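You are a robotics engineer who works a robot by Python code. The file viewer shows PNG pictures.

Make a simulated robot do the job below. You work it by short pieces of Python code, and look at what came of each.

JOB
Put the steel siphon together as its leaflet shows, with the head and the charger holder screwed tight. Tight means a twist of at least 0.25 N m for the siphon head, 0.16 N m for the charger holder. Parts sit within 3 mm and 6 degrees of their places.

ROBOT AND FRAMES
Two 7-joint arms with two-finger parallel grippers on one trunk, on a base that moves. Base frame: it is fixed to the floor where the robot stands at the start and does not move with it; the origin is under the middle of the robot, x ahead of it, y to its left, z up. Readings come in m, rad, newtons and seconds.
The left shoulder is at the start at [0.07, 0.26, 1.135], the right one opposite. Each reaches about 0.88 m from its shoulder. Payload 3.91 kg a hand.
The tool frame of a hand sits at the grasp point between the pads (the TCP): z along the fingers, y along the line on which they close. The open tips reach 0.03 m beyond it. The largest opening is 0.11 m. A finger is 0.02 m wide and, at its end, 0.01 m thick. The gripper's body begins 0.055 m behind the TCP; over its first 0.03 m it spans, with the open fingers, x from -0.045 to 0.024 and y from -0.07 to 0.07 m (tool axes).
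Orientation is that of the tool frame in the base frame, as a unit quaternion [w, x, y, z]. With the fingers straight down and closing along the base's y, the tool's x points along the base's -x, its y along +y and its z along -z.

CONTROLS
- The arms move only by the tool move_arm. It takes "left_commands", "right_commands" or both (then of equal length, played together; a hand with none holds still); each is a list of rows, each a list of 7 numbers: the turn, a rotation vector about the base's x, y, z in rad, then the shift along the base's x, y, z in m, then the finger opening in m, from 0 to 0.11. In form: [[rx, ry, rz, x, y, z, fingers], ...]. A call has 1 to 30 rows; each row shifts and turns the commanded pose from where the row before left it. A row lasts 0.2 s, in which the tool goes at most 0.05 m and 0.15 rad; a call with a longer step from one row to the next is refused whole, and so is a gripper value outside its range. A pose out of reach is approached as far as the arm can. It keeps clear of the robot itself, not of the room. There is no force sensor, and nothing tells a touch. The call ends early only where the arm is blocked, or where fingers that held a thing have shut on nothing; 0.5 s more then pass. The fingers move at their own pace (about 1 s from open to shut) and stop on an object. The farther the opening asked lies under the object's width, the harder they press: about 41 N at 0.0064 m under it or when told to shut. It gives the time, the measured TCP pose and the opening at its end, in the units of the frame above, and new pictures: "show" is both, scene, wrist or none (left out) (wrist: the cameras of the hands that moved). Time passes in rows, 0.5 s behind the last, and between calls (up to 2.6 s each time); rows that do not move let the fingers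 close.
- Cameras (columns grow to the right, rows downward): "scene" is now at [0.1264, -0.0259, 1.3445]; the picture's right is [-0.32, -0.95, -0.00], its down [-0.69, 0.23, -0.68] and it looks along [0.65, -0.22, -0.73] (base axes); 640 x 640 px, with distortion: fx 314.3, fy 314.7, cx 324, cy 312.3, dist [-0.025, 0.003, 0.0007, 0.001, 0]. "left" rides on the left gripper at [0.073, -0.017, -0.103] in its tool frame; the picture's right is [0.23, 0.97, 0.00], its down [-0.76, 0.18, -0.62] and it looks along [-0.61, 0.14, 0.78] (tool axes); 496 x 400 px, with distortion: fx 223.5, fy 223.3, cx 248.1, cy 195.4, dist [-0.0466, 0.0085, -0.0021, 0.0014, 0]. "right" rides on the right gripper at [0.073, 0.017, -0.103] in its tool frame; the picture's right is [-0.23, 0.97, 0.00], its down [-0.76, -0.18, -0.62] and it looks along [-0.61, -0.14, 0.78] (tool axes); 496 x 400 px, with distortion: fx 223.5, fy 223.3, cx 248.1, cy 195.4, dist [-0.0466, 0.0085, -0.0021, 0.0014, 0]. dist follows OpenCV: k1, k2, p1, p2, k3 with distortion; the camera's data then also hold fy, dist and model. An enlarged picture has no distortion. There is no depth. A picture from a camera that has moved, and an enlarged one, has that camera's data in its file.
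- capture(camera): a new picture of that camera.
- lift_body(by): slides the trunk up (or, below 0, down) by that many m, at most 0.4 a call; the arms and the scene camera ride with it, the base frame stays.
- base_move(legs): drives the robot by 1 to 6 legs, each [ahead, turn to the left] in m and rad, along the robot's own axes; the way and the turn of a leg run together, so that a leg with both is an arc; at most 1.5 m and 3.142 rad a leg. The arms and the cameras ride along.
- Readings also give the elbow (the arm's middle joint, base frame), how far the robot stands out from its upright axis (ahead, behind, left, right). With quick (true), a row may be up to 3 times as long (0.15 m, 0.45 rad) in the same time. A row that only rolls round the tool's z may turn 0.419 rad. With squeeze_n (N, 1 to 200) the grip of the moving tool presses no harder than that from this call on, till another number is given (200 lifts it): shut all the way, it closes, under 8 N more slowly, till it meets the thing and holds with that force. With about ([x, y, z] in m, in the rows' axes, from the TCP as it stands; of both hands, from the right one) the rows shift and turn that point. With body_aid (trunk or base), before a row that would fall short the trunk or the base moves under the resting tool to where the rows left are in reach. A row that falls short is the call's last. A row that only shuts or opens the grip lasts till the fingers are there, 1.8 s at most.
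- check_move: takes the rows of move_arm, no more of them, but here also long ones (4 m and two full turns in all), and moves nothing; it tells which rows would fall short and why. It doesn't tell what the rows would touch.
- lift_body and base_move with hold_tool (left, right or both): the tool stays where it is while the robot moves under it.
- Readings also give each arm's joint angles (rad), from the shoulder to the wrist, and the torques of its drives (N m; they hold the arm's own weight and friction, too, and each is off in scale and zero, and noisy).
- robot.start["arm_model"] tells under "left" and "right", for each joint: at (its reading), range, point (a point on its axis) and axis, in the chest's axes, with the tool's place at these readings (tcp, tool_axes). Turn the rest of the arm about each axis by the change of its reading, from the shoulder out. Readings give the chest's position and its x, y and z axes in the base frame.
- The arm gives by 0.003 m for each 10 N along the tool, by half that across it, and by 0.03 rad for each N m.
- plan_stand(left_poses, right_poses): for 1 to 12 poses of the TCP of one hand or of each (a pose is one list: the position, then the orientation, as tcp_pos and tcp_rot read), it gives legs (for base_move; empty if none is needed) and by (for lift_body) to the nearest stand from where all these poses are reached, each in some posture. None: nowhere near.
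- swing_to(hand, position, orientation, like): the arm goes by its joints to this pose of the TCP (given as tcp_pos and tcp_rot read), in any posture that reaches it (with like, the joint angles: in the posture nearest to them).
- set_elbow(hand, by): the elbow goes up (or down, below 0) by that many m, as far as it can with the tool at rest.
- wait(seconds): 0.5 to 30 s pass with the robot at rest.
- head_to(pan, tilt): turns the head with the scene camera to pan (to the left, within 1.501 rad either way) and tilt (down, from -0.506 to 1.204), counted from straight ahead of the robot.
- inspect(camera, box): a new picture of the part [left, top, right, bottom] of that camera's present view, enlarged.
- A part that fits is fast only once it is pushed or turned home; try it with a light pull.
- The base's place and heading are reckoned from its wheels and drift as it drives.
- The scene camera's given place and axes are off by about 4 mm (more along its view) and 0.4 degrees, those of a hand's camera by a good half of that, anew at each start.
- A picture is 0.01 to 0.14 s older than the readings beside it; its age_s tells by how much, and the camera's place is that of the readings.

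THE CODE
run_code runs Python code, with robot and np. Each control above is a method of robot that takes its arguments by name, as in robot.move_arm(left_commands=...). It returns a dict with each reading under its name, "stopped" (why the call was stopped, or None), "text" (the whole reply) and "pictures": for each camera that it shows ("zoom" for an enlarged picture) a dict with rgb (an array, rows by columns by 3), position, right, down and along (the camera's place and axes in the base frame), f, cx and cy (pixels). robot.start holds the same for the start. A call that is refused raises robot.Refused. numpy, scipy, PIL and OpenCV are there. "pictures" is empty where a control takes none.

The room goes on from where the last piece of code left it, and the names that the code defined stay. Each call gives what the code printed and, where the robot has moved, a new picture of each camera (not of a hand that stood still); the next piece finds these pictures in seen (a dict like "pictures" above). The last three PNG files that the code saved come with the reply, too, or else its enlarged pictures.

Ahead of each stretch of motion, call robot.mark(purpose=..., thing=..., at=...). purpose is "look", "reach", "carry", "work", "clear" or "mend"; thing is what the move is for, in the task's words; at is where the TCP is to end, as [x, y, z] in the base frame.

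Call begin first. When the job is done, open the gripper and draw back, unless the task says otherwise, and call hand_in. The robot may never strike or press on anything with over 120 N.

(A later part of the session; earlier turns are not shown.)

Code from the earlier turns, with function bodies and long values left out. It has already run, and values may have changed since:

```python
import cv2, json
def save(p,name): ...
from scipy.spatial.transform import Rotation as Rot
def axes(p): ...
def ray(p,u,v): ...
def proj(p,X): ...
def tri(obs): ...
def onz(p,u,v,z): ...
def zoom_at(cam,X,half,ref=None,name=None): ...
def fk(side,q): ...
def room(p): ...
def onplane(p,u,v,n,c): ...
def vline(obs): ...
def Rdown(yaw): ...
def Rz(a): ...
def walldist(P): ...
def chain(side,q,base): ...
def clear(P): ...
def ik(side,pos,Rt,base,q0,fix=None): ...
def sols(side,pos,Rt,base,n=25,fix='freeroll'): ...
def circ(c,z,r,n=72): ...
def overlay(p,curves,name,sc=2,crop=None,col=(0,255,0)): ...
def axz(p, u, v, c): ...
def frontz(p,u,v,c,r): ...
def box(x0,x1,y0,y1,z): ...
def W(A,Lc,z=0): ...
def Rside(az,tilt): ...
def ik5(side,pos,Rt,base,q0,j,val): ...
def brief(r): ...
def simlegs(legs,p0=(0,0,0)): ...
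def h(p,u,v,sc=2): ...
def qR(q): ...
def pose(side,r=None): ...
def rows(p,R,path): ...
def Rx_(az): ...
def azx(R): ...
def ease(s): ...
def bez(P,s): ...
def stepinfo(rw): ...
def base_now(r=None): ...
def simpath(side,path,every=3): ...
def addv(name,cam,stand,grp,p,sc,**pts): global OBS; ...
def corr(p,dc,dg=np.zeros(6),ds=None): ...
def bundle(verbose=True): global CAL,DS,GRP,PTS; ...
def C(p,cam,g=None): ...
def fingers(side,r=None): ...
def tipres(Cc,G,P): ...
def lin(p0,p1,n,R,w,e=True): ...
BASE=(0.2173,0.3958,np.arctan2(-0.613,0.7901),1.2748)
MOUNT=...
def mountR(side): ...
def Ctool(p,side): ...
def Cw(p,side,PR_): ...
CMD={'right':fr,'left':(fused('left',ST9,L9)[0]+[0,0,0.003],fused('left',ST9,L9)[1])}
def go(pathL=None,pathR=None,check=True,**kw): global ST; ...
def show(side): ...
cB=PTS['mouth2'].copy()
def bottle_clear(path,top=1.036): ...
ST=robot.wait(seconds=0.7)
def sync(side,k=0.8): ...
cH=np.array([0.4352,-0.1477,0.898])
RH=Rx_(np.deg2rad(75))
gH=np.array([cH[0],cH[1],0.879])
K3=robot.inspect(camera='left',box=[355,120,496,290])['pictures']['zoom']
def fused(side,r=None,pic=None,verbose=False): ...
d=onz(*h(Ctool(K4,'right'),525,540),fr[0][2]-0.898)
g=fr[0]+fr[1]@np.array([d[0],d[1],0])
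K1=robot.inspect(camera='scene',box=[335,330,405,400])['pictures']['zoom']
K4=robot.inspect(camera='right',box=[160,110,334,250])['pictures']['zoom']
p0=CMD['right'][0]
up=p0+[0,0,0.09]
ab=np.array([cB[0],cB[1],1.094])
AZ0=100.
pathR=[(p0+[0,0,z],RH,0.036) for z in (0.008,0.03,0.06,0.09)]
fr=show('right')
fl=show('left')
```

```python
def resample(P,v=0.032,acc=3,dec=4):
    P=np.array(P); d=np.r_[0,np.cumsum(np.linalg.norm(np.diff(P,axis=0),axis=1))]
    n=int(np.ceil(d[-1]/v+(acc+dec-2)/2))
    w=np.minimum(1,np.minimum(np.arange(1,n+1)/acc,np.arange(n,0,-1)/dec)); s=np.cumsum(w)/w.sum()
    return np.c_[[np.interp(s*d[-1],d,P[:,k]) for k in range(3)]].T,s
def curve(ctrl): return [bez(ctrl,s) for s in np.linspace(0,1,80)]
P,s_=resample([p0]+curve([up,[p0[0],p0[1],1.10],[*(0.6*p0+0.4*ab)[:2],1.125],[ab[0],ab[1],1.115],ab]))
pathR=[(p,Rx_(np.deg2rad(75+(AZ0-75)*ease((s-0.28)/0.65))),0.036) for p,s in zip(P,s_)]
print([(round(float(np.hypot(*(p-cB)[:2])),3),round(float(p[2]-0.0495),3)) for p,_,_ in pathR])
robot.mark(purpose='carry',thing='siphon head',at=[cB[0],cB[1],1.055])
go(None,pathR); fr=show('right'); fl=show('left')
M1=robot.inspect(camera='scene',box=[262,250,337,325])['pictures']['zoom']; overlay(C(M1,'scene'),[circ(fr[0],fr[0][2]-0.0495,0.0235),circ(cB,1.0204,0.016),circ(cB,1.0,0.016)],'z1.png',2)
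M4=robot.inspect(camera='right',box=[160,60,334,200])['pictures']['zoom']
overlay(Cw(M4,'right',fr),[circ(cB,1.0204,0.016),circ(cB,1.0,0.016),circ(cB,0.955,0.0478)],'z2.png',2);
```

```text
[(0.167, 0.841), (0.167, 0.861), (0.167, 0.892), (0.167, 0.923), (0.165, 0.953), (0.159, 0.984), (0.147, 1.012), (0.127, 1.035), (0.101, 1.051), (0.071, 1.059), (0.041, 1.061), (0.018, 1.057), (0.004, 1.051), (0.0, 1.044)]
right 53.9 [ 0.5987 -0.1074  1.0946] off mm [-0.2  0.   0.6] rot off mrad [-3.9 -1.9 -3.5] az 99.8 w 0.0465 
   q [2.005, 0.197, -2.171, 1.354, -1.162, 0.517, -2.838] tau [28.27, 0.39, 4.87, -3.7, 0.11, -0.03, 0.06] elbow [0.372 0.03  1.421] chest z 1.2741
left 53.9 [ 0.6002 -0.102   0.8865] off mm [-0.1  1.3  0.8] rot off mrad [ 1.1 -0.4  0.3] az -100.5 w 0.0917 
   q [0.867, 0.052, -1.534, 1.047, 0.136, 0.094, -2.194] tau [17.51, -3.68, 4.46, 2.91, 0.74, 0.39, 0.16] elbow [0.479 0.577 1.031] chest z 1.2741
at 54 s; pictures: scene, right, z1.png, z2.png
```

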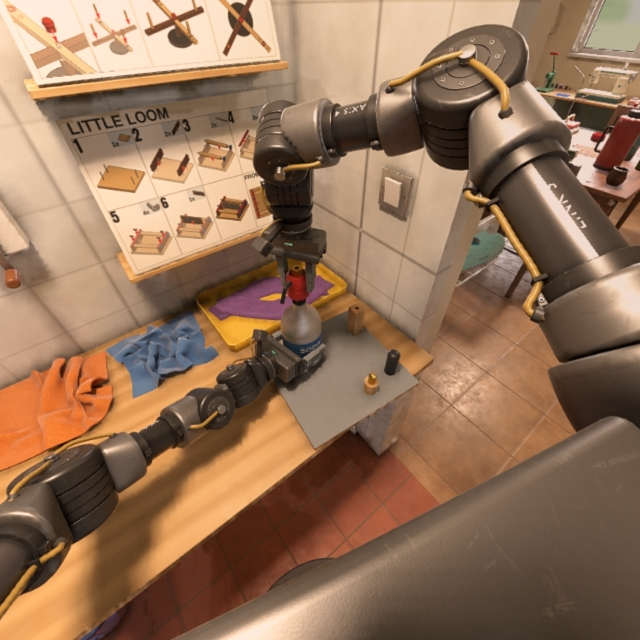

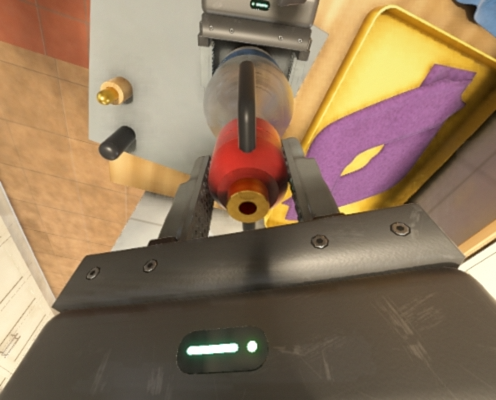

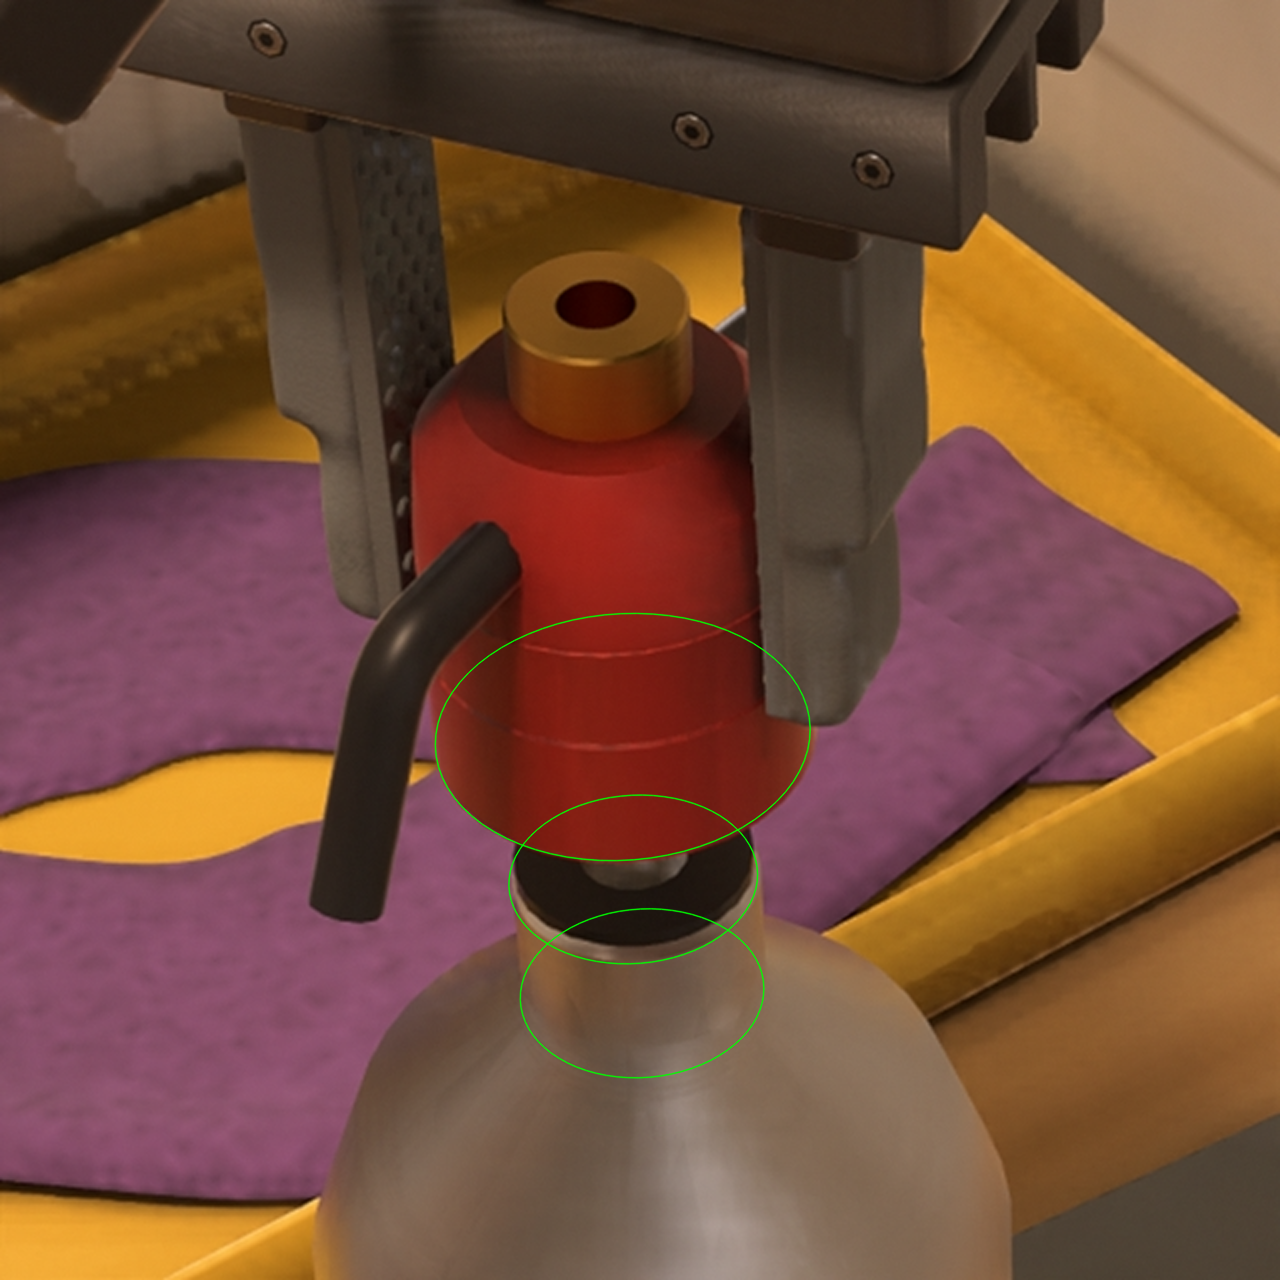

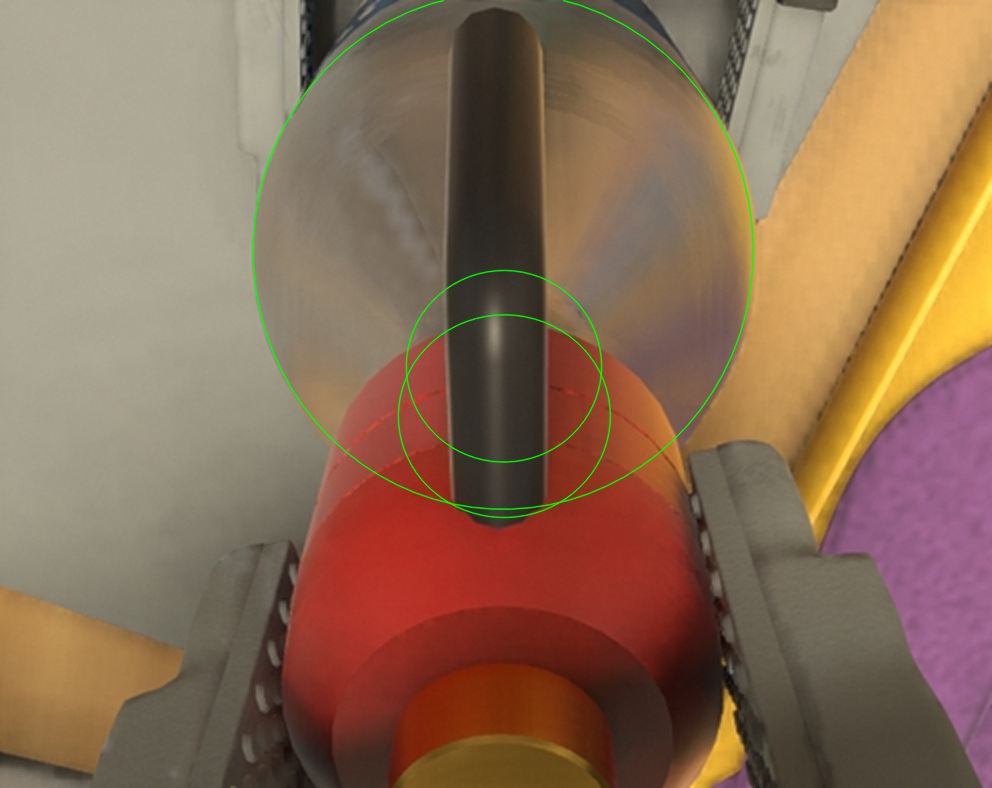

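```python
LOG=[]
def status(side='right'):
    p,R=fused(side); pc,Rc=CMD[side]; ro=Rot.from_matrix(R@Rc.T).as_rotvec()
    d=dict(t=ST['time_s'],z=p[2],zc=pc[2],off=p-pc,ro=ro,tau=ST[side+'_joint torques'],q7=ST[side+'_joint angles'][6],w=ST[side+'_width'],az=np.rad2deg(azx(R)),p=p,R=R); LOG.append(d)
    print(f"t {d['t']} z {p[2]:.4f} cmd {pc[2]:.4f} off",(d['off']*1000).round(1),'rot',(ro*1000).round(0),f"az {d['az']:.1f} q7 {d['q7']} w {d['w']} tau",d['tau'])
    return d
sync('right',0.5)
R0_=Rx_(np.deg2rad(AZ0)); ax=cB[:2].copy()
robot.mark(purpose='carry',thing='siphon head',at=[cB[0],cB[1],1.058])
go(None,[(np.r_[ax,z],R0_,0.036) for z in (1.088,1.080,1.073,1.069,1.066)]); d=status()
z=1.066
while d['off'][2]<0.0018 and z>1.052:
    z-=0.004; go(None,[(np.r_[ax,z+0.002],R0_,0.036),(np.r_[ax,z],R0_,0.036)]); d=status()
fr=(d['p'],d['R'])
M1=robot.inspect(camera='scene',box=[262,255,337,330])['pictures']['zoom']; overlay(C(M1,'scene'),[circ(fr[0],fr[0][2]-0.0495,0.0235)],'z1.png',1)
M4=robot.inspect(camera='right',box=[160,110,334,250])['pictures']['zoom']; overlay(M4,[],'z2.png',2);
```

```text
t 55.3 z 1.0656 cmd 1.0660 off [-0.7  0.1 -0.4] rot [-4. -1. -3.] az 99.8 q7 -2.822 w 0.0465 tau [29.0, 0.84, 4.76, -3.3, 0.09, -0.04, 0.06]
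t 56.1 z 1.0617 cmd 1.0620 off [-0.1 -0.2 -0.3] rot [-4. -1. -4.] az 99.8 q7 -2.822 w 0.0465 tau [29.3, 0.12, 4.74, -3.46, 0.1, -0.03, 0.05]
t 56.6 z 1.0598 cmd 1.0580 off [0.3 0.1 1.8] rot [-3.  4. -3.] az 99.8 q7 -2.826 w 0.0465 tau [26.49, 0.18, 3.99, -3.08, -0.15, 0.09, 0.01]
t 57.2 z 1.0598 cmd 1.0540 off [ 0.5 -0.1  5.8] rot [-4.  4. -3.] az 99.8 q7 -2.827 w 0.0465 tau [19.81, -0.38, 2.73, -1.78, 0.22, 0.06, 0.02]
at 57 s; pictures: scene, right, z1.png, z2.png
```

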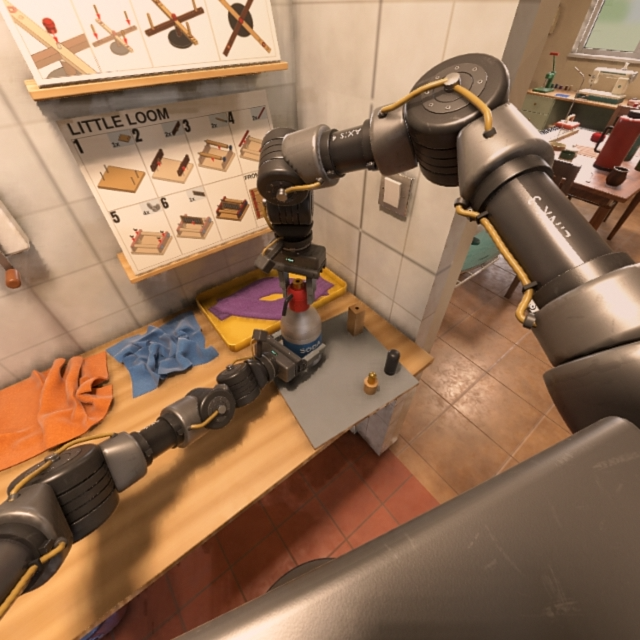

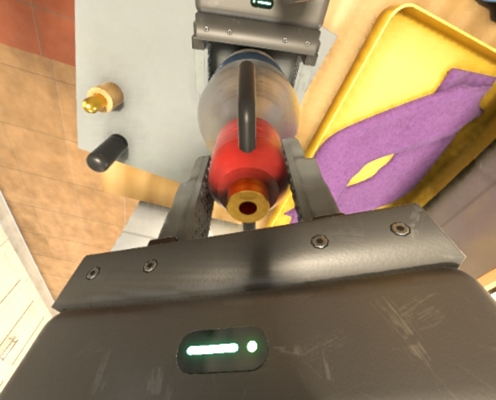

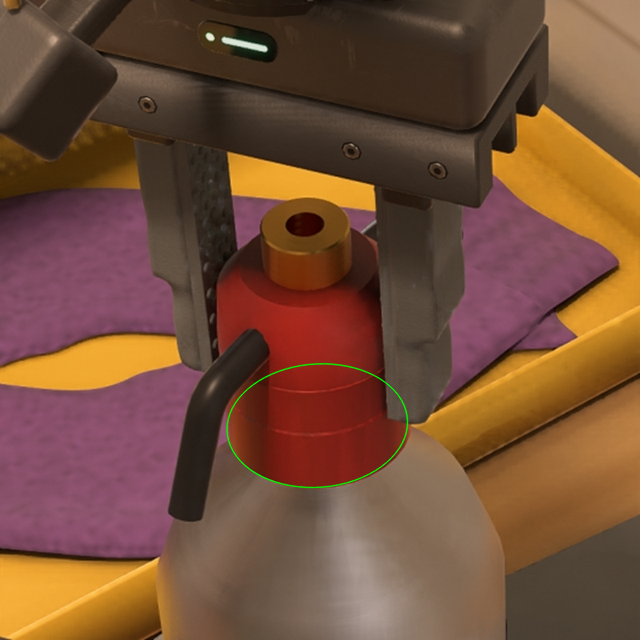

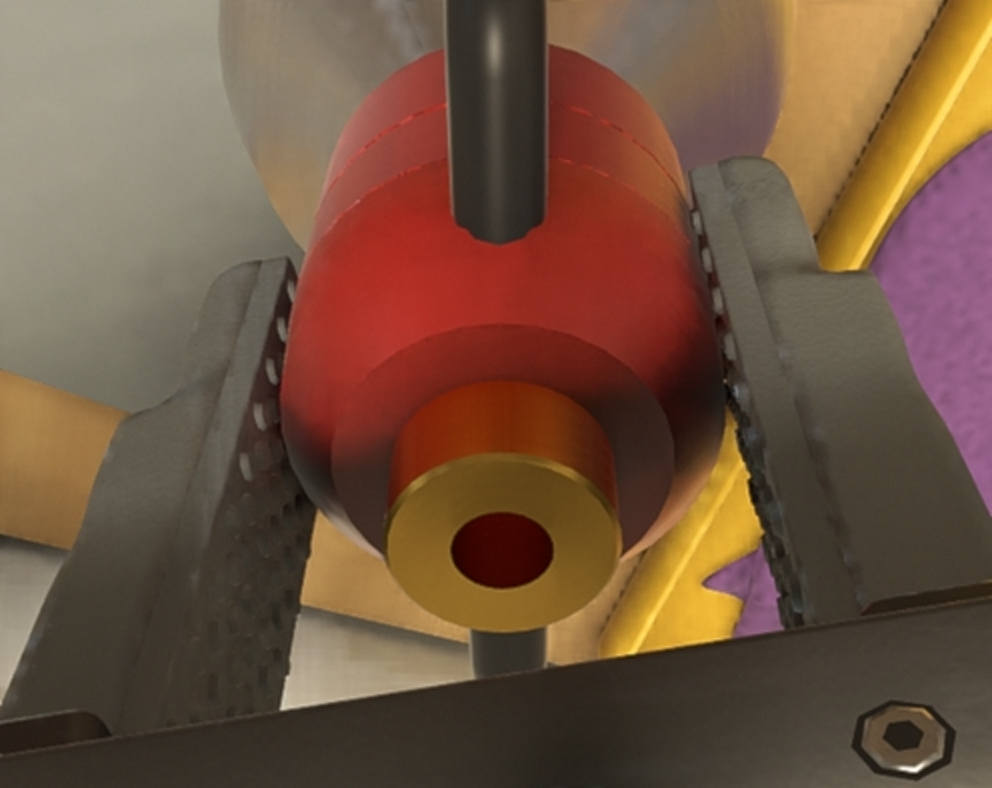

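```python
def lever_angle():
    z=robot.inspect(camera='right',box=[160,90,334,230])['pictures']['zoom']; q=Ctool(z,'right')
    t=np.deg2rad(np.arange(-55,56,0.25)); uv=proj(q,np.c_[0.029*np.cos(t),0.029*np.sin(t),np.full(len(t),0.004)]).astype(np.float32)
    c=cv2.remap(cv2.GaussianBlur(z['rgb'],(3,3),0),uv[None,:,0],uv[None,:,1],cv2.INTER_LINEAR)[0].astype(float)
    m=(c[:,0]<1.6*c[:,1]+8)
    from scipy.ndimage import label
    lab,n=label(m); best=None
    for k in range(1,n+1):
        ii=np.where(lab==k)[0]
        if ii[0]>0 and ii[-1]<len(t)-1 and len(ii)>30: best=round(float(np.rad2deg(t[ii].mean())),1)
    return best
print('lever',lever_angle())
AZ=np.deg2rad(AZ0)
def turn(da,z1,w,step=0.148,**kw):
    global AZ
    n=int(np.ceil(abs(da)/step)); z0=CMD['right'][0][2]
    path=[(np.r_[ax,z0+(z1-z0)*i/n],Rx_(AZ+da*i/n),w) for i in range(1,n+1)]
    AZ+=da; go(None,path,**kw); return status()
robot.mark(purpose='work',thing='siphon head',at=[cB[0],cB[1],1.054])
path=[(np.r_[ax,1.057-0.00007*i],Rx_(AZ-0.148*i),0.036) for i in range(0,7)]; AZ-=0.148*6
go(None,path,squeeze_n=15); d=status(); print('lever',lever_angle())
M1=robot.inspect(camera='scene',box=[255,255,345,345])['pictures']['zoom']; save(M1,'z1.png')
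```

```text
lever 11.9
t 59.1 z 1.0600 cmd 1.0566 off [ 0.7 -0.2  3.4] rot [3. 4. 5.] az 49.4 q7 -2.018 w 0.0467 tau [24.27, 0.24, 4.28, -2.05, 0.01, 0.05, 0.06]
lever 12.0
at 59 s; pictures: scene, right, z1.png
```

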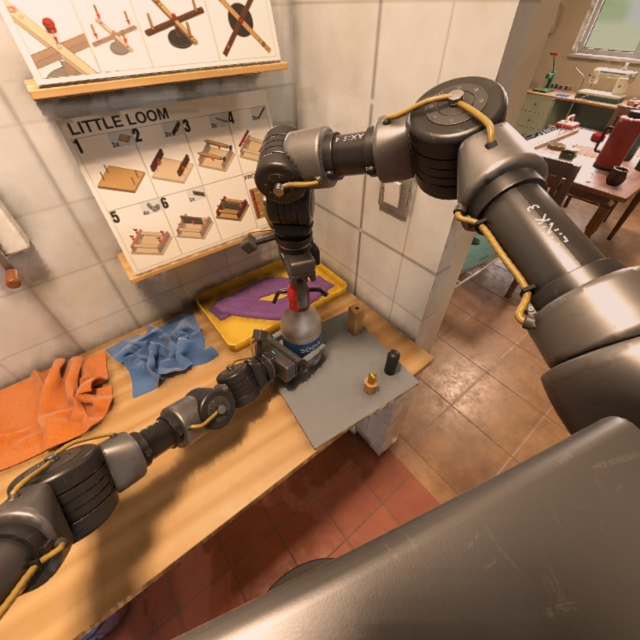

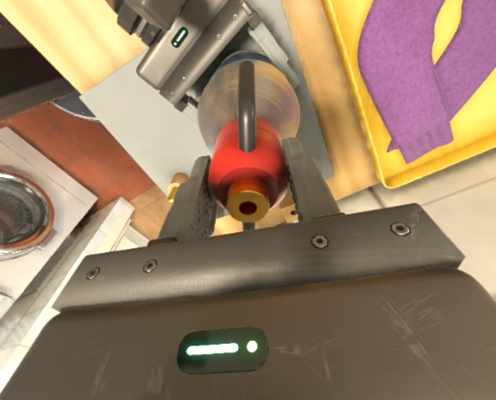

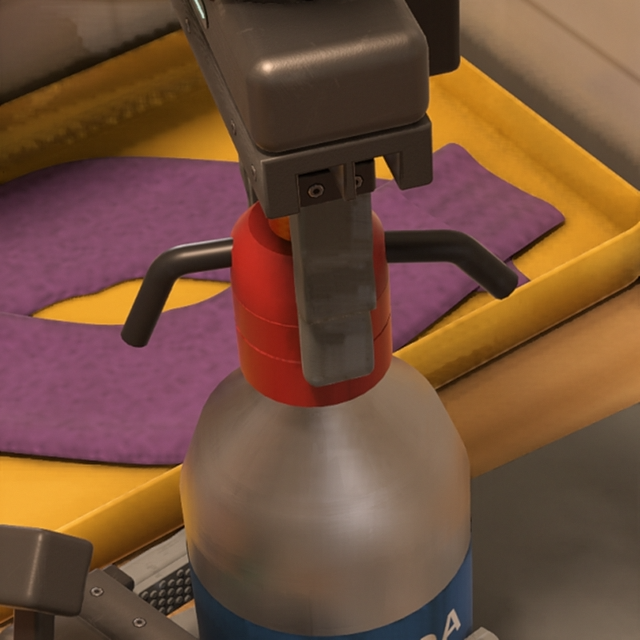

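```python
robot.mark(purpose='work',thing='siphon head',at=[cB[0],cB[1],1.054])
for k in range(6):
    left=2.85-d['q7']
    if left<0.25: break
    da=min(1.03,left)
    d=turn(-da,d['z']-0.0027,0.036); la=lever_angle(); print('   lever',la,'elbow',room(ST['right_elbow']),'left tau',ST['left_joint torques'][4:])
    if la is None or abs(la-12)>2 or d['tau'][6]>0.28 or walldist(np.array([ST['right_elbow']]))[0]<0.13: break
M1=robot.inspect(camera='scene',box=[255,255,345,345])['pictures']['zoom']; save(M1,'z1.png')
```

```text
t 60.9 z 1.0597 cmd 1.0573 off [ 0.2 -0.2  2.4] rot [ 4. -0.  7.] az -9.5 q7 -0.99 w 0.0467 tau [26.0, -0.13, 4.4, -2.08, -0.1, 0.01, 0.07]
   lever 12.0 elbow [0.382 0.013 1.376] left tau [0.73, 0.45, 0.17]
t 62.8 z 1.0595 cmd 1.0570 off [-0.4 -0.2  2.5] rot [ 0. -5.  2.] az -68.8 q7 0.059 w 0.0467 tau [24.19, -0.56, 4.54, -1.89, 0.13, 0.3, 0.1]
   lever 11.9 elbow [0.377 0.011 1.376] left tau [1.02, 0.5, 0.09]
t 64.5 z 1.0588 cmd 1.0568 off [-0.  -0.4  2. ] rot [-4. -3.  3.] az -127.7 q7 1.087 w 0.0467 tau [26.1, -0.41, 5.0, -2.65, 0.58, 0.07, 0.08]
   lever 12.0 elbow [0.381 0.017 1.378] left tau [1.08, 0.56, 0.03]
t 66.3 z 1.0585 cmd 1.0561 off [-0.2  0.   2.4] rot [-3.  1.  5.] az 173.3 q7 2.121 w 0.0467 tau [27.43, -0.33, 4.55, -3.28, 0.94, -0.16, 0.09]
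   lever 11.6 elbow [0.381 0.018 1.379] left tau [1.0, 0.6, 0.11]
t 67.8 z 1.0583 cmd 1.0558 off [-0.8  0.5  2.5] rot [-3.  2.  3.] az 131.5 q7 2.826 w 0.0467 tau [25.47, 0.32, 4.77, -1.69, 0.14, 0.15, 0.05]
   lever 11.6 elbow [0.383 0.016 1.37 ] left tau [0.85, 0.4, 0.15]
at 68 s; pictures: scene, right, z1.png
```

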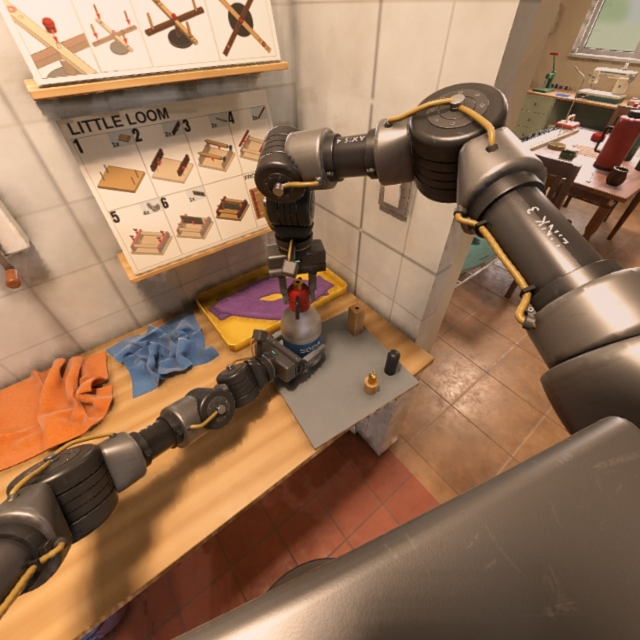

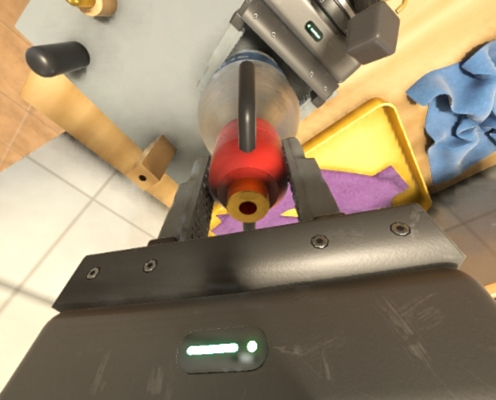

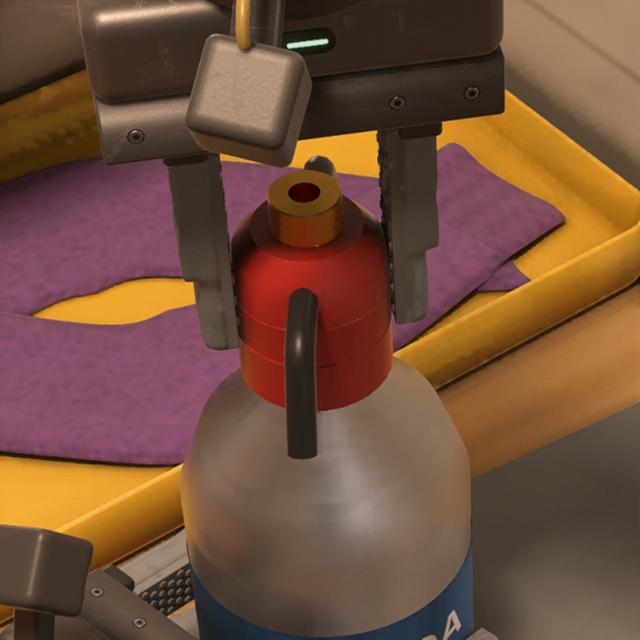

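```python
def regrip(az_new,zg,rise,wopen,wclose,**kw):
    global AZ
    path=[(np.r_[ax,zg],Rx_(AZ),wopen),(np.r_[ax,zg+0.001],Rx_(AZ),wopen)]
    a=AZ
    if rise>0:
        for z,da in ((0.3*rise,0.04),(0.75*rise,0.14),(rise,0.145)):
            a+=da; path.append((np.r_[ax,zg+z],Rx_(a),wopen))
        tail=((0.8*rise,0.14),(0.4*rise,0.05),(0.1*rise,0.0),(0,0))
    else:
        a+=0.1; path.append((np.r_[ax,zg],Rx_(a),wopen)); tail=((0,0.1),)
    rem=az_new-a-sum(t[1] for t in tail); n=int(np.ceil(rem/0.41))
    for i in range(n): a+=rem/n; path.append((np.r_[ax,zg+rise],Rx_(a),wopen))
    for z,da in tail: a+=da; path.append((np.r_[ax,zg+z],Rx_(a),wopen))
    if wclose is not None: path.append((np.r_[ax,zg],Rx_(a),wclose))
    go(None,path,**kw); AZ=a; return status()
robot.mark(purpose='reach',thing='siphon head',at=[cB[0],cB[1],1.058])
d=regrip(np.deg2rad(98),1.0583,0.038,0.066,0.036); print('lever',lever_angle())
M4=robot.inspect(camera='right',box=[160,110,334,250])['pictures']['zoom']; overlay(M4,[],'z2.png',2);
```

```text
t 74.4 z 1.0585 cmd 1.0583 off [0.7 0.2 0.2] rot [-2.  1.  0.] az 98.0 q7 -2.721 w 0.0473 tau [29.35, 0.47, 4.97, -4.03, 0.65, -0.09, 0.08]
lever None
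at 74 s; pictures: scene, right, z2.png
```

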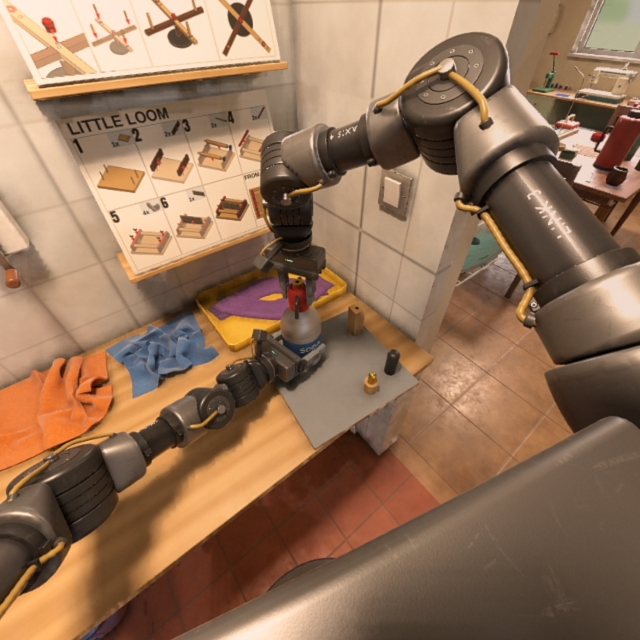

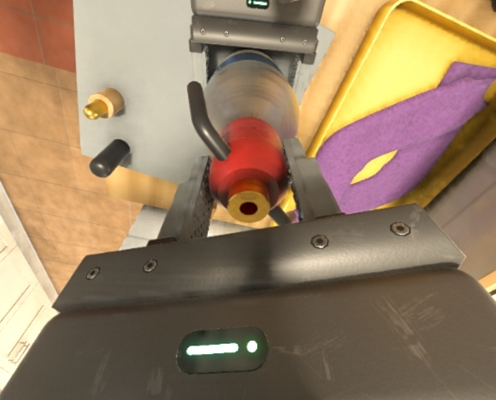

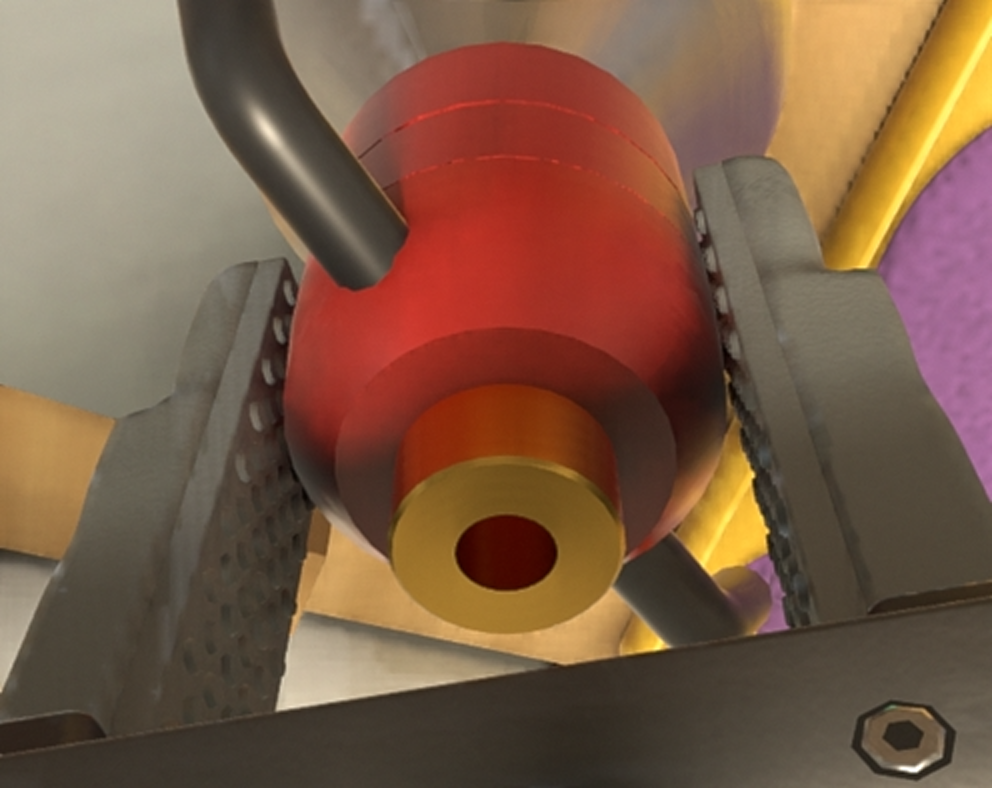

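```python
def lever_edge(start=20):
    z=robot.inspect(camera='right',box=[160,90,334,230])['pictures']['zoom']; q=Ctool(z,'right')
    t=np.deg2rad(np.arange(start,-60,-0.25)); uv=proj(q,np.c_[0.027*np.cos(t),0.027*np.sin(t),np.full(len(t),0.005)]).astype(np.float32)
    c=cv2.remap(cv2.GaussianBlur(z['rgb'],(3,3),0),uv[None,:,0],uv[None,:,1],cv2.INTER_LINEAR)[0].astype(float)
    m=(c[:,0]<1.6*c[:,1]+8); return round(float(np.rad2deg(t[np.argmax(m)])),1)
le0=lever_edge(); print(le0)
robot.mark(purpose='work',thing='siphon head',at=[cB[0],cB[1],1.055])
for k in range(11):
    left=2.85-d['q7']
    if left<0.2: break
    d=turn(-min(0.59,left),d['z']-0.0012,0.036); le=lever_edge(); print('   lever edge',le,'left tau',ST['left_joint torques'][4:])
    if abs(le-le0)>2 or d['tau'][6]>0.2 or walldist(np.array([ST['right_elbow']]))[0]<0.13: break
M1=robot.inspect(camera='scene',box=[255,255,345,345])['pictures']['zoom']; save(M1,'z1.png')
```

```text
-11.5
t 75.6 z 1.0580 cmd 1.0573 off [0.5 0.3 0.6] rot [-3.  1.  2.] az 64.3 q7 -2.197 w 0.0473 tau [26.57, 0.43, 3.91, -4.09, -0.04, -0.35, 0.06]
   lever edge -12.2 left tau [0.69, 0.58, 0.16]
t 76.8 z 1.0578 cmd 1.0568 off [0.5 0.2 1.1] rot [-3.  2.  3.] az 30.6 q7 -1.667 w 0.0473 tau [27.57, 0.59, 4.73, -2.61, 0.0, -0.04, 0.08]
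   lever edge -12.2 left tau [0.9, 0.35, 0.15]
t 78.0 z 1.0579 cmd 1.0566 off [ 0.6 -0.3  1.2] rot [-1.  2.  4.] az -3.2 q7 -1.1 w 0.0473 tau [25.03, 0.11, 4.54, -2.06, -0.12, 0.18, 0.07]
   lever edge -12.2 left tau [0.79, 0.39, 0.11]
t 79.2 z 1.0578 cmd 1.0567 off [ 0.4 -1.2  1.1] rot [-1.  1. -1.] az -37.3 q7 -0.499 w 0.0473 tau [26.68, 0.18, 4.92, -2.51, -0.04, 0.05, 0.08]
   lever edge -12.0 left tau [0.88, 0.48, 0.14]
t 80.4 z 1.0579 cmd 1.0566 off [ 0.8 -0.4  1.3] rot [-1.  2.  2.] az -70.9 q7 0.094 w 0.0473 tau [27.08, -0.53, 5.29, -2.2, 0.58, 0.24, 0.08]
   lever edge -12.0 left tau [1.04, 0.37, 0.15]
t 81.6 z 1.0572 cmd 1.0567 off [ 0.8 -0.2  0.5] rot [-1.  2.  4.] az -104.6 q7 0.67 w 0.0473 tau [26.2, -0.74, 5.51, -2.33, 0.75, 0.19, 0.09]
   lever edge -12.0 left tau [0.94, 0.47, 0.09]
t 82.9 z 1.0563 cmd 1.0560 off [-1.  -0.   0.3] rot [-1.  2.  3.] az -138.5 q7 1.269 w 0.0473 tau [26.64, -0.67, 5.35, -2.41, 0.85, 0.21, 0.05]
   lever edge -12.0 left tau [0.9, 0.4, 0.11]
t 84.2 z 1.0570 cmd 1.0551 off [-0.3 -0.2  1.9] rot [0. 5. 3.] az -172.3 q7 1.859 w 0.0473 tau [25.71, -0.51, 5.08, -2.75, 1.27, -0.24, 0.04]
   lever edge -12.0 left tau [0.73, 0.28, 0.02]
t 85.3 z 1.0570 cmd 1.0558 off [-0.4  0.2  1.2] rot [2. 4. 1.] az 153.8 q7 2.442 w 0.0473 tau [27.02, -0.21, 5.29, -2.92, 0.82, -0.09, 0.07]
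   lever edge -12.0 left tau [1.02, 0.62, -0.01]
t 86.3 z 1.0564 cmd 1.0558 off [-0.6  0.8  0.6] rot [3. 2. 0.] az 130.4 q7 2.845 w 0.0473 tau [27.33, 0.47, 4.93, -2.57, 0.43, -0.23, 0.07]
   lever edge -12.0 left tau [0.67, 0.29, 0.07]
at 86 s; pictures: scene, right, z1.png
```

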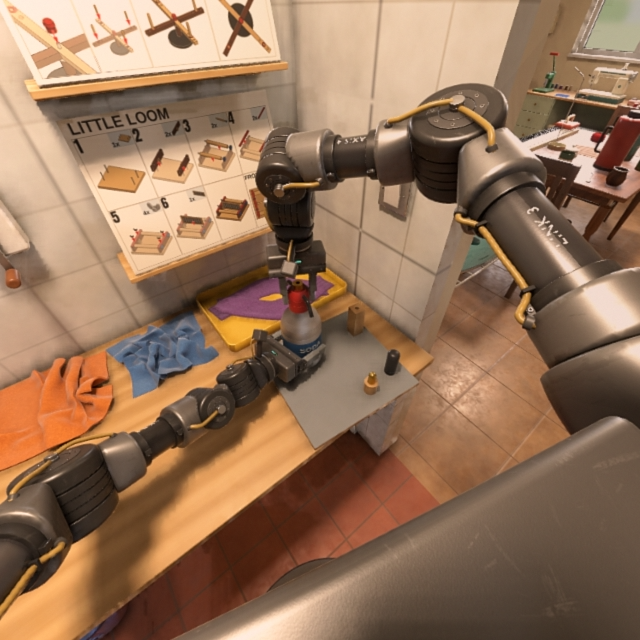

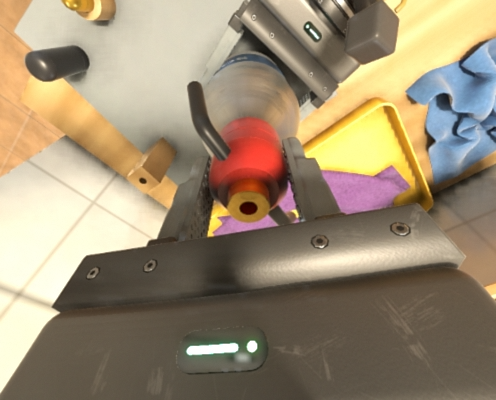

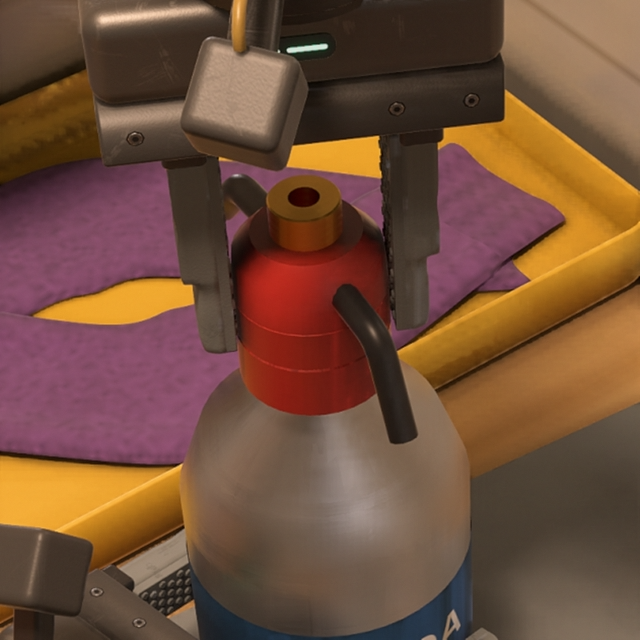

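```python
print(np.rad2deg(AZ))
robot.mark(purpose='reach',thing='siphon head',at=[cB[0],cB[1],1.0565])
d=regrip(np.deg2rad(-3),1.0565,0.038,0.066,0.036)
M4=robot.inspect(camera='right',box=[160,110,334,250])['pictures']['zoom']; overlay(M4,[],'z2.png',2); print(lever_angle())
```

```text
-229.6172672558047
t 92.5 z 1.0572 cmd 1.0565 off [-0.2  0.4  0.7] rot [-5.  1.  3.] az -2.8 q7 -1.011 w 0.0477 tau [29.02, 0.54, 4.78, -3.41, 0.19, -0.02, 0.03]
24.5
at 92 s; pictures: scene, right, z2.png
```

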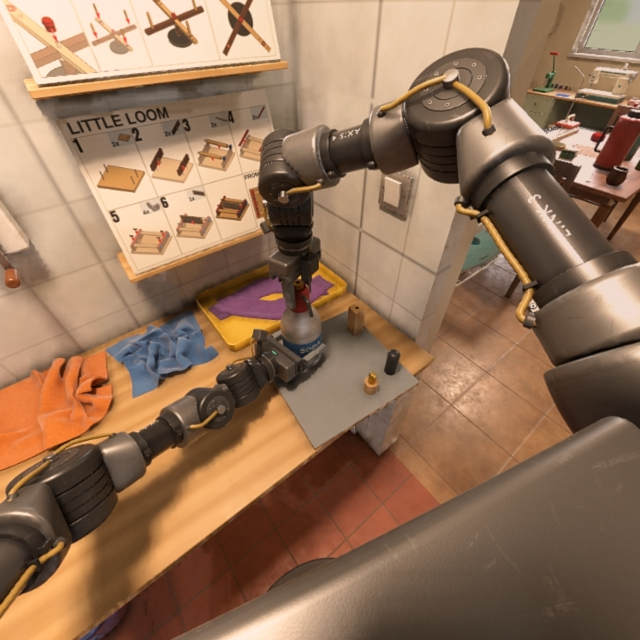

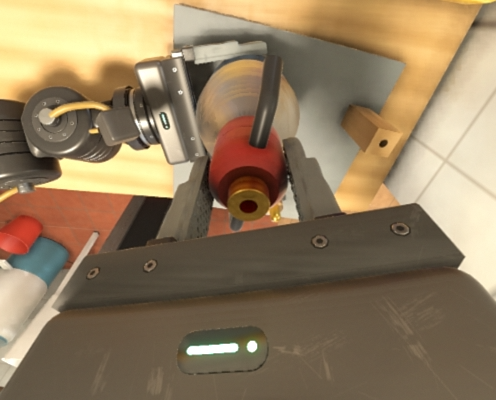

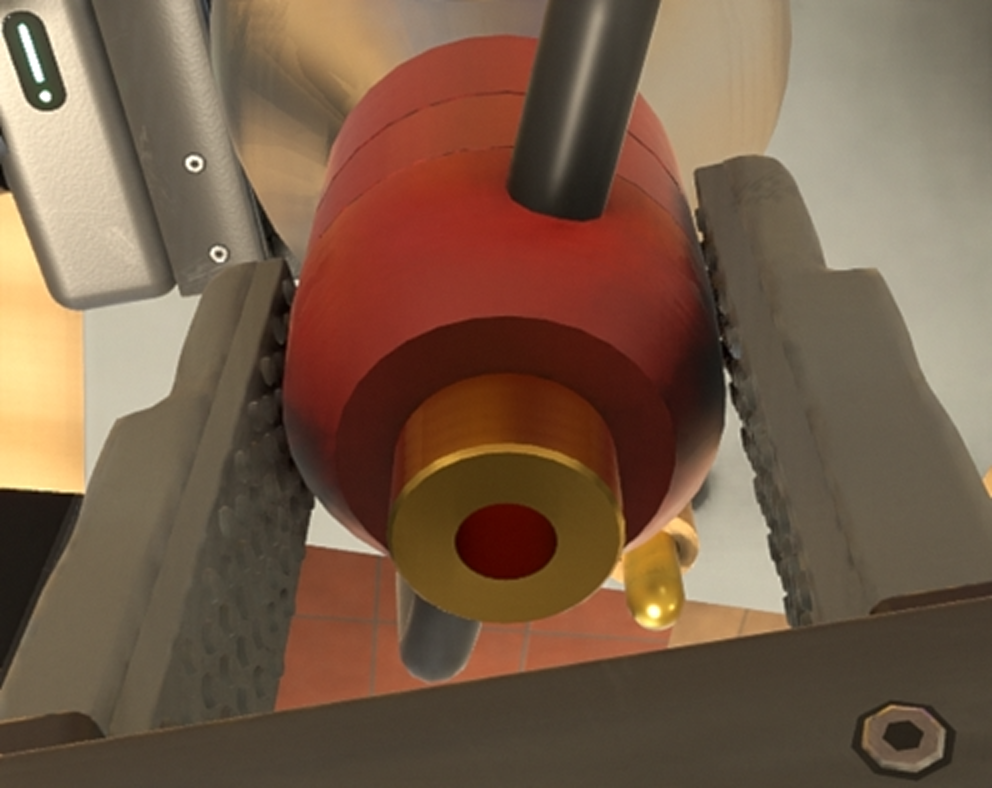

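```python
la0=lever_angle()
robot.mark(purpose='work',thing='siphon head',at=[cB[0],cB[1],1.055])
for k in range(8):
    left=2.85-d['q7']
    if left<0.2: break
    d=turn(-min(0.74,left),d['z']-0.0014,0.036); la=lever_angle(); print('   lever',la,'left tau',ST['left_joint torques'][4:])
    if la is None or abs(la-la0)>2.5 or d['tau'][6]>0.2 or walldist(np.array([ST['right_elbow']]))[0]<0.13: break
M1=robot.inspect(camera='scene',box=[245,255,365,375])['pictures']['zoom']; save(M1,'z1.png')
```

```text
t 93.8 z 1.0571 cmd 1.0558 off [-0.7  0.1  1.3] rot [-2.  4.  3.] az -45.2 q7 -0.347 w 0.0477 tau [27.01, 0.37, 4.74, -2.78, 0.0, 0.01, 0.08]
   lever 24.4 left tau [0.95, 0.42, 0.15]
t 95.2 z 1.0571 cmd 1.0557 off [-0.6  0.   1.4] rot [-2.  3.  2.] az -87.7 q7 0.393 w 0.0477 tau [27.55, 0.1, 4.81, -2.29, 0.02, 0.06, 0.08]
   lever 24.4 left tau [1.12, 0.19, 0.1]
t 96.6 z 1.0565 cmd 1.0557 off [-1.2 -0.4  0.8] rot [2. 3. 1.] az -130.1 q7 1.133 w 0.0477 tau [28.07, 0.62, 4.66, -2.86, 0.11, -0.24, 0.06]
   lever 24.4 left tau [0.94, 0.32, 0.09]
t 98.0 z 1.0560 cmd 1.0551 off [-0.5  0.1  0.9] rot [4. 2. 1.] az -172.6 q7 1.866 w 0.0477 tau [27.35, -0.11, 4.78, -3.64, 0.5, -0.32, 0.08]
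   lever 24.2 left tau [0.82, 0.36, 0.05]
t 99.4 z 1.0565 cmd 1.0546 off [-0.   0.4  1.9] rot [ 2. -0.  0.] az 145.0 q7 2.583 w 0.0477 tau [26.88, -0.49, 5.56, -2.06, 0.73, 0.11, 0.07]
   lever 24.1 left tau [0.72, 0.23, 0.16]
t 100.2 z 1.0558 cmd 1.0551 off [-0.2  0.3  0.7] rot [ 1. -2.  0.] az 129.7 q7 2.861 w 0.0477 tau [28.28, -1.04, 5.8, -2.56, 0.64, 0.24, 0.07]
   lever 24.0 left tau [0.78, 0.26, 0.17]
at 100 s; pictures: scene, right, z1.png
```

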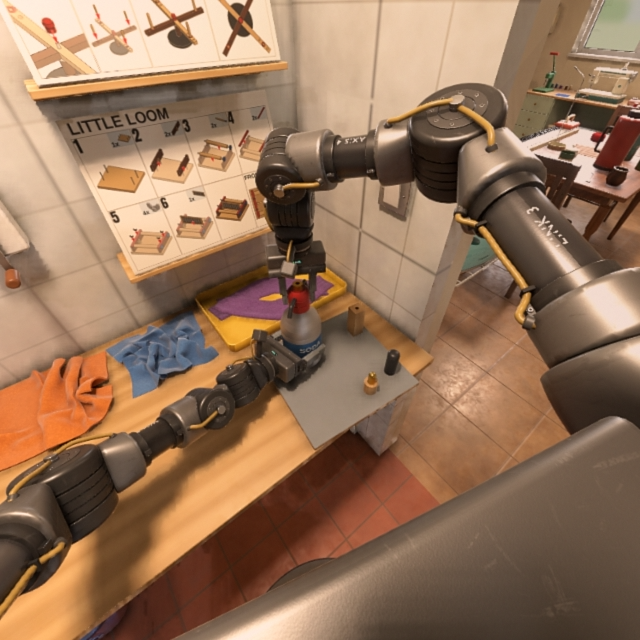

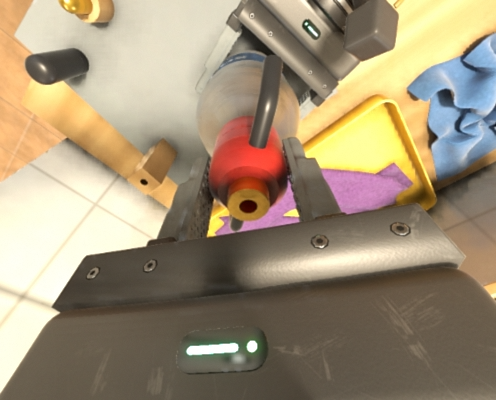

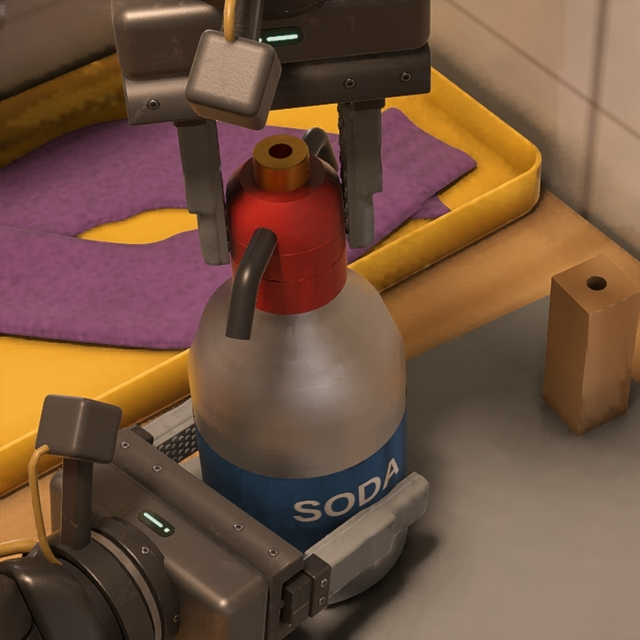

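```python
print('top z',axz(C(M1,'scene'),281,151,cB))
robot.mark(purpose='reach',thing='siphon head',at=[cB[0],cB[1],1.055])
d=regrip(np.deg2rad(102),1.055,0.038,0.066,0.036)
le0=lever_edge(30); print(le0,lever_angle())
M4=robot.inspect(camera='right',box=[160,110,334,250])['pictures']['zoom']; overlay(M4,[],'z2.png',2)
if 0.045<d['w']<0.049:
  robot.mark(purpose='work',thing='siphon head',at=[cB[0],cB[1],1.054])
  for k in range(9):
    left=2.85-d['q7']
    if left<0.2: break
    d=turn(-min(0.74,left),d['z']-0.0014,0.036); le=lever_edge(30); print('   lever edge',le,'left tau',ST['left_joint torques'][4:])
    if abs(le-le0)>2.5 or d['tau'][6]>0.18 or walldist(np.array([ST['right_elbow']]))[0]<0.13: break
M1=robot.inspect(camera='scene',box=[245,255,365,375])['pictures']['zoom']; save(M1,'z1.png')
```

```text
top z (np.float64(1.0719), 0.0003)
t 107.5 z 1.0560 cmd 1.0550 off [-0.4  1.4  1. ] rot [-1.  1.  1.] az 102.1 q7 -2.78 w 0.0478 tau [29.21, 0.31, 4.75, -3.88, 0.54, -0.05, 0.06]
9.0 -1.2
t 108.9 z 1.0560 cmd 1.0546 off [0.5 0.5 1.4] rot [2. 3. 0.] az 59.6 q7 -2.126 w 0.0478 tau [29.48, 1.16, 4.69, -4.57, 0.06, -0.4, 0.08]
   lever edge 8.8 left tau [0.88, 0.4, 0.1]
t 110.3 z 1.0556 cmd 1.0546 off [0.4 0.8 1.1] rot [1. 3. 2.] az 17.3 q7 -1.454 w 0.0478 tau [28.78, 0.32, 5.14, -3.08, -0.18, 0.04, 0.08]
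   lever edge 9.0 left tau [0.71, 0.21, 0.23]
t 111.7 z 1.0551 cmd 1.0542 off [ 0.7 -0.4  0.8] rot [ 3. -1.  4.] az -25.0 q7 -0.726 w 0.0478 tau [28.9, -0.42, 5.64, -2.84, 0.07, 0.05, 0.08]
   lever edge 9.0 left tau [1.01, 0.35, 0.11]
t 113.1 z 1.0549 cmd 1.0537 off [-0.1 -0.3  1.2] rot [-1. -1.  2.] az -67.5 q7 0.019 w 0.0478 tau [27.3, -1.15, 5.61, -2.4, 0.62, 0.17, 0.08]
   lever edge 9.2 left tau [0.86, 0.4, 0.12]
t 115.0 z 1.0541 cmd 1.0535 off [-0.3  0.3  0.6] rot [-7.  2.  9.] az -109.5 q7 0.759 w 0.0474 tau [28.91, 0.24, 5.68, -2.55, 0.31, 0.14, 0.37]
   lever edge 4.8 left tau [0.99, -0.14, 0.15]
at 115 s; pictures: scene, right, z2.png, z1.png
```

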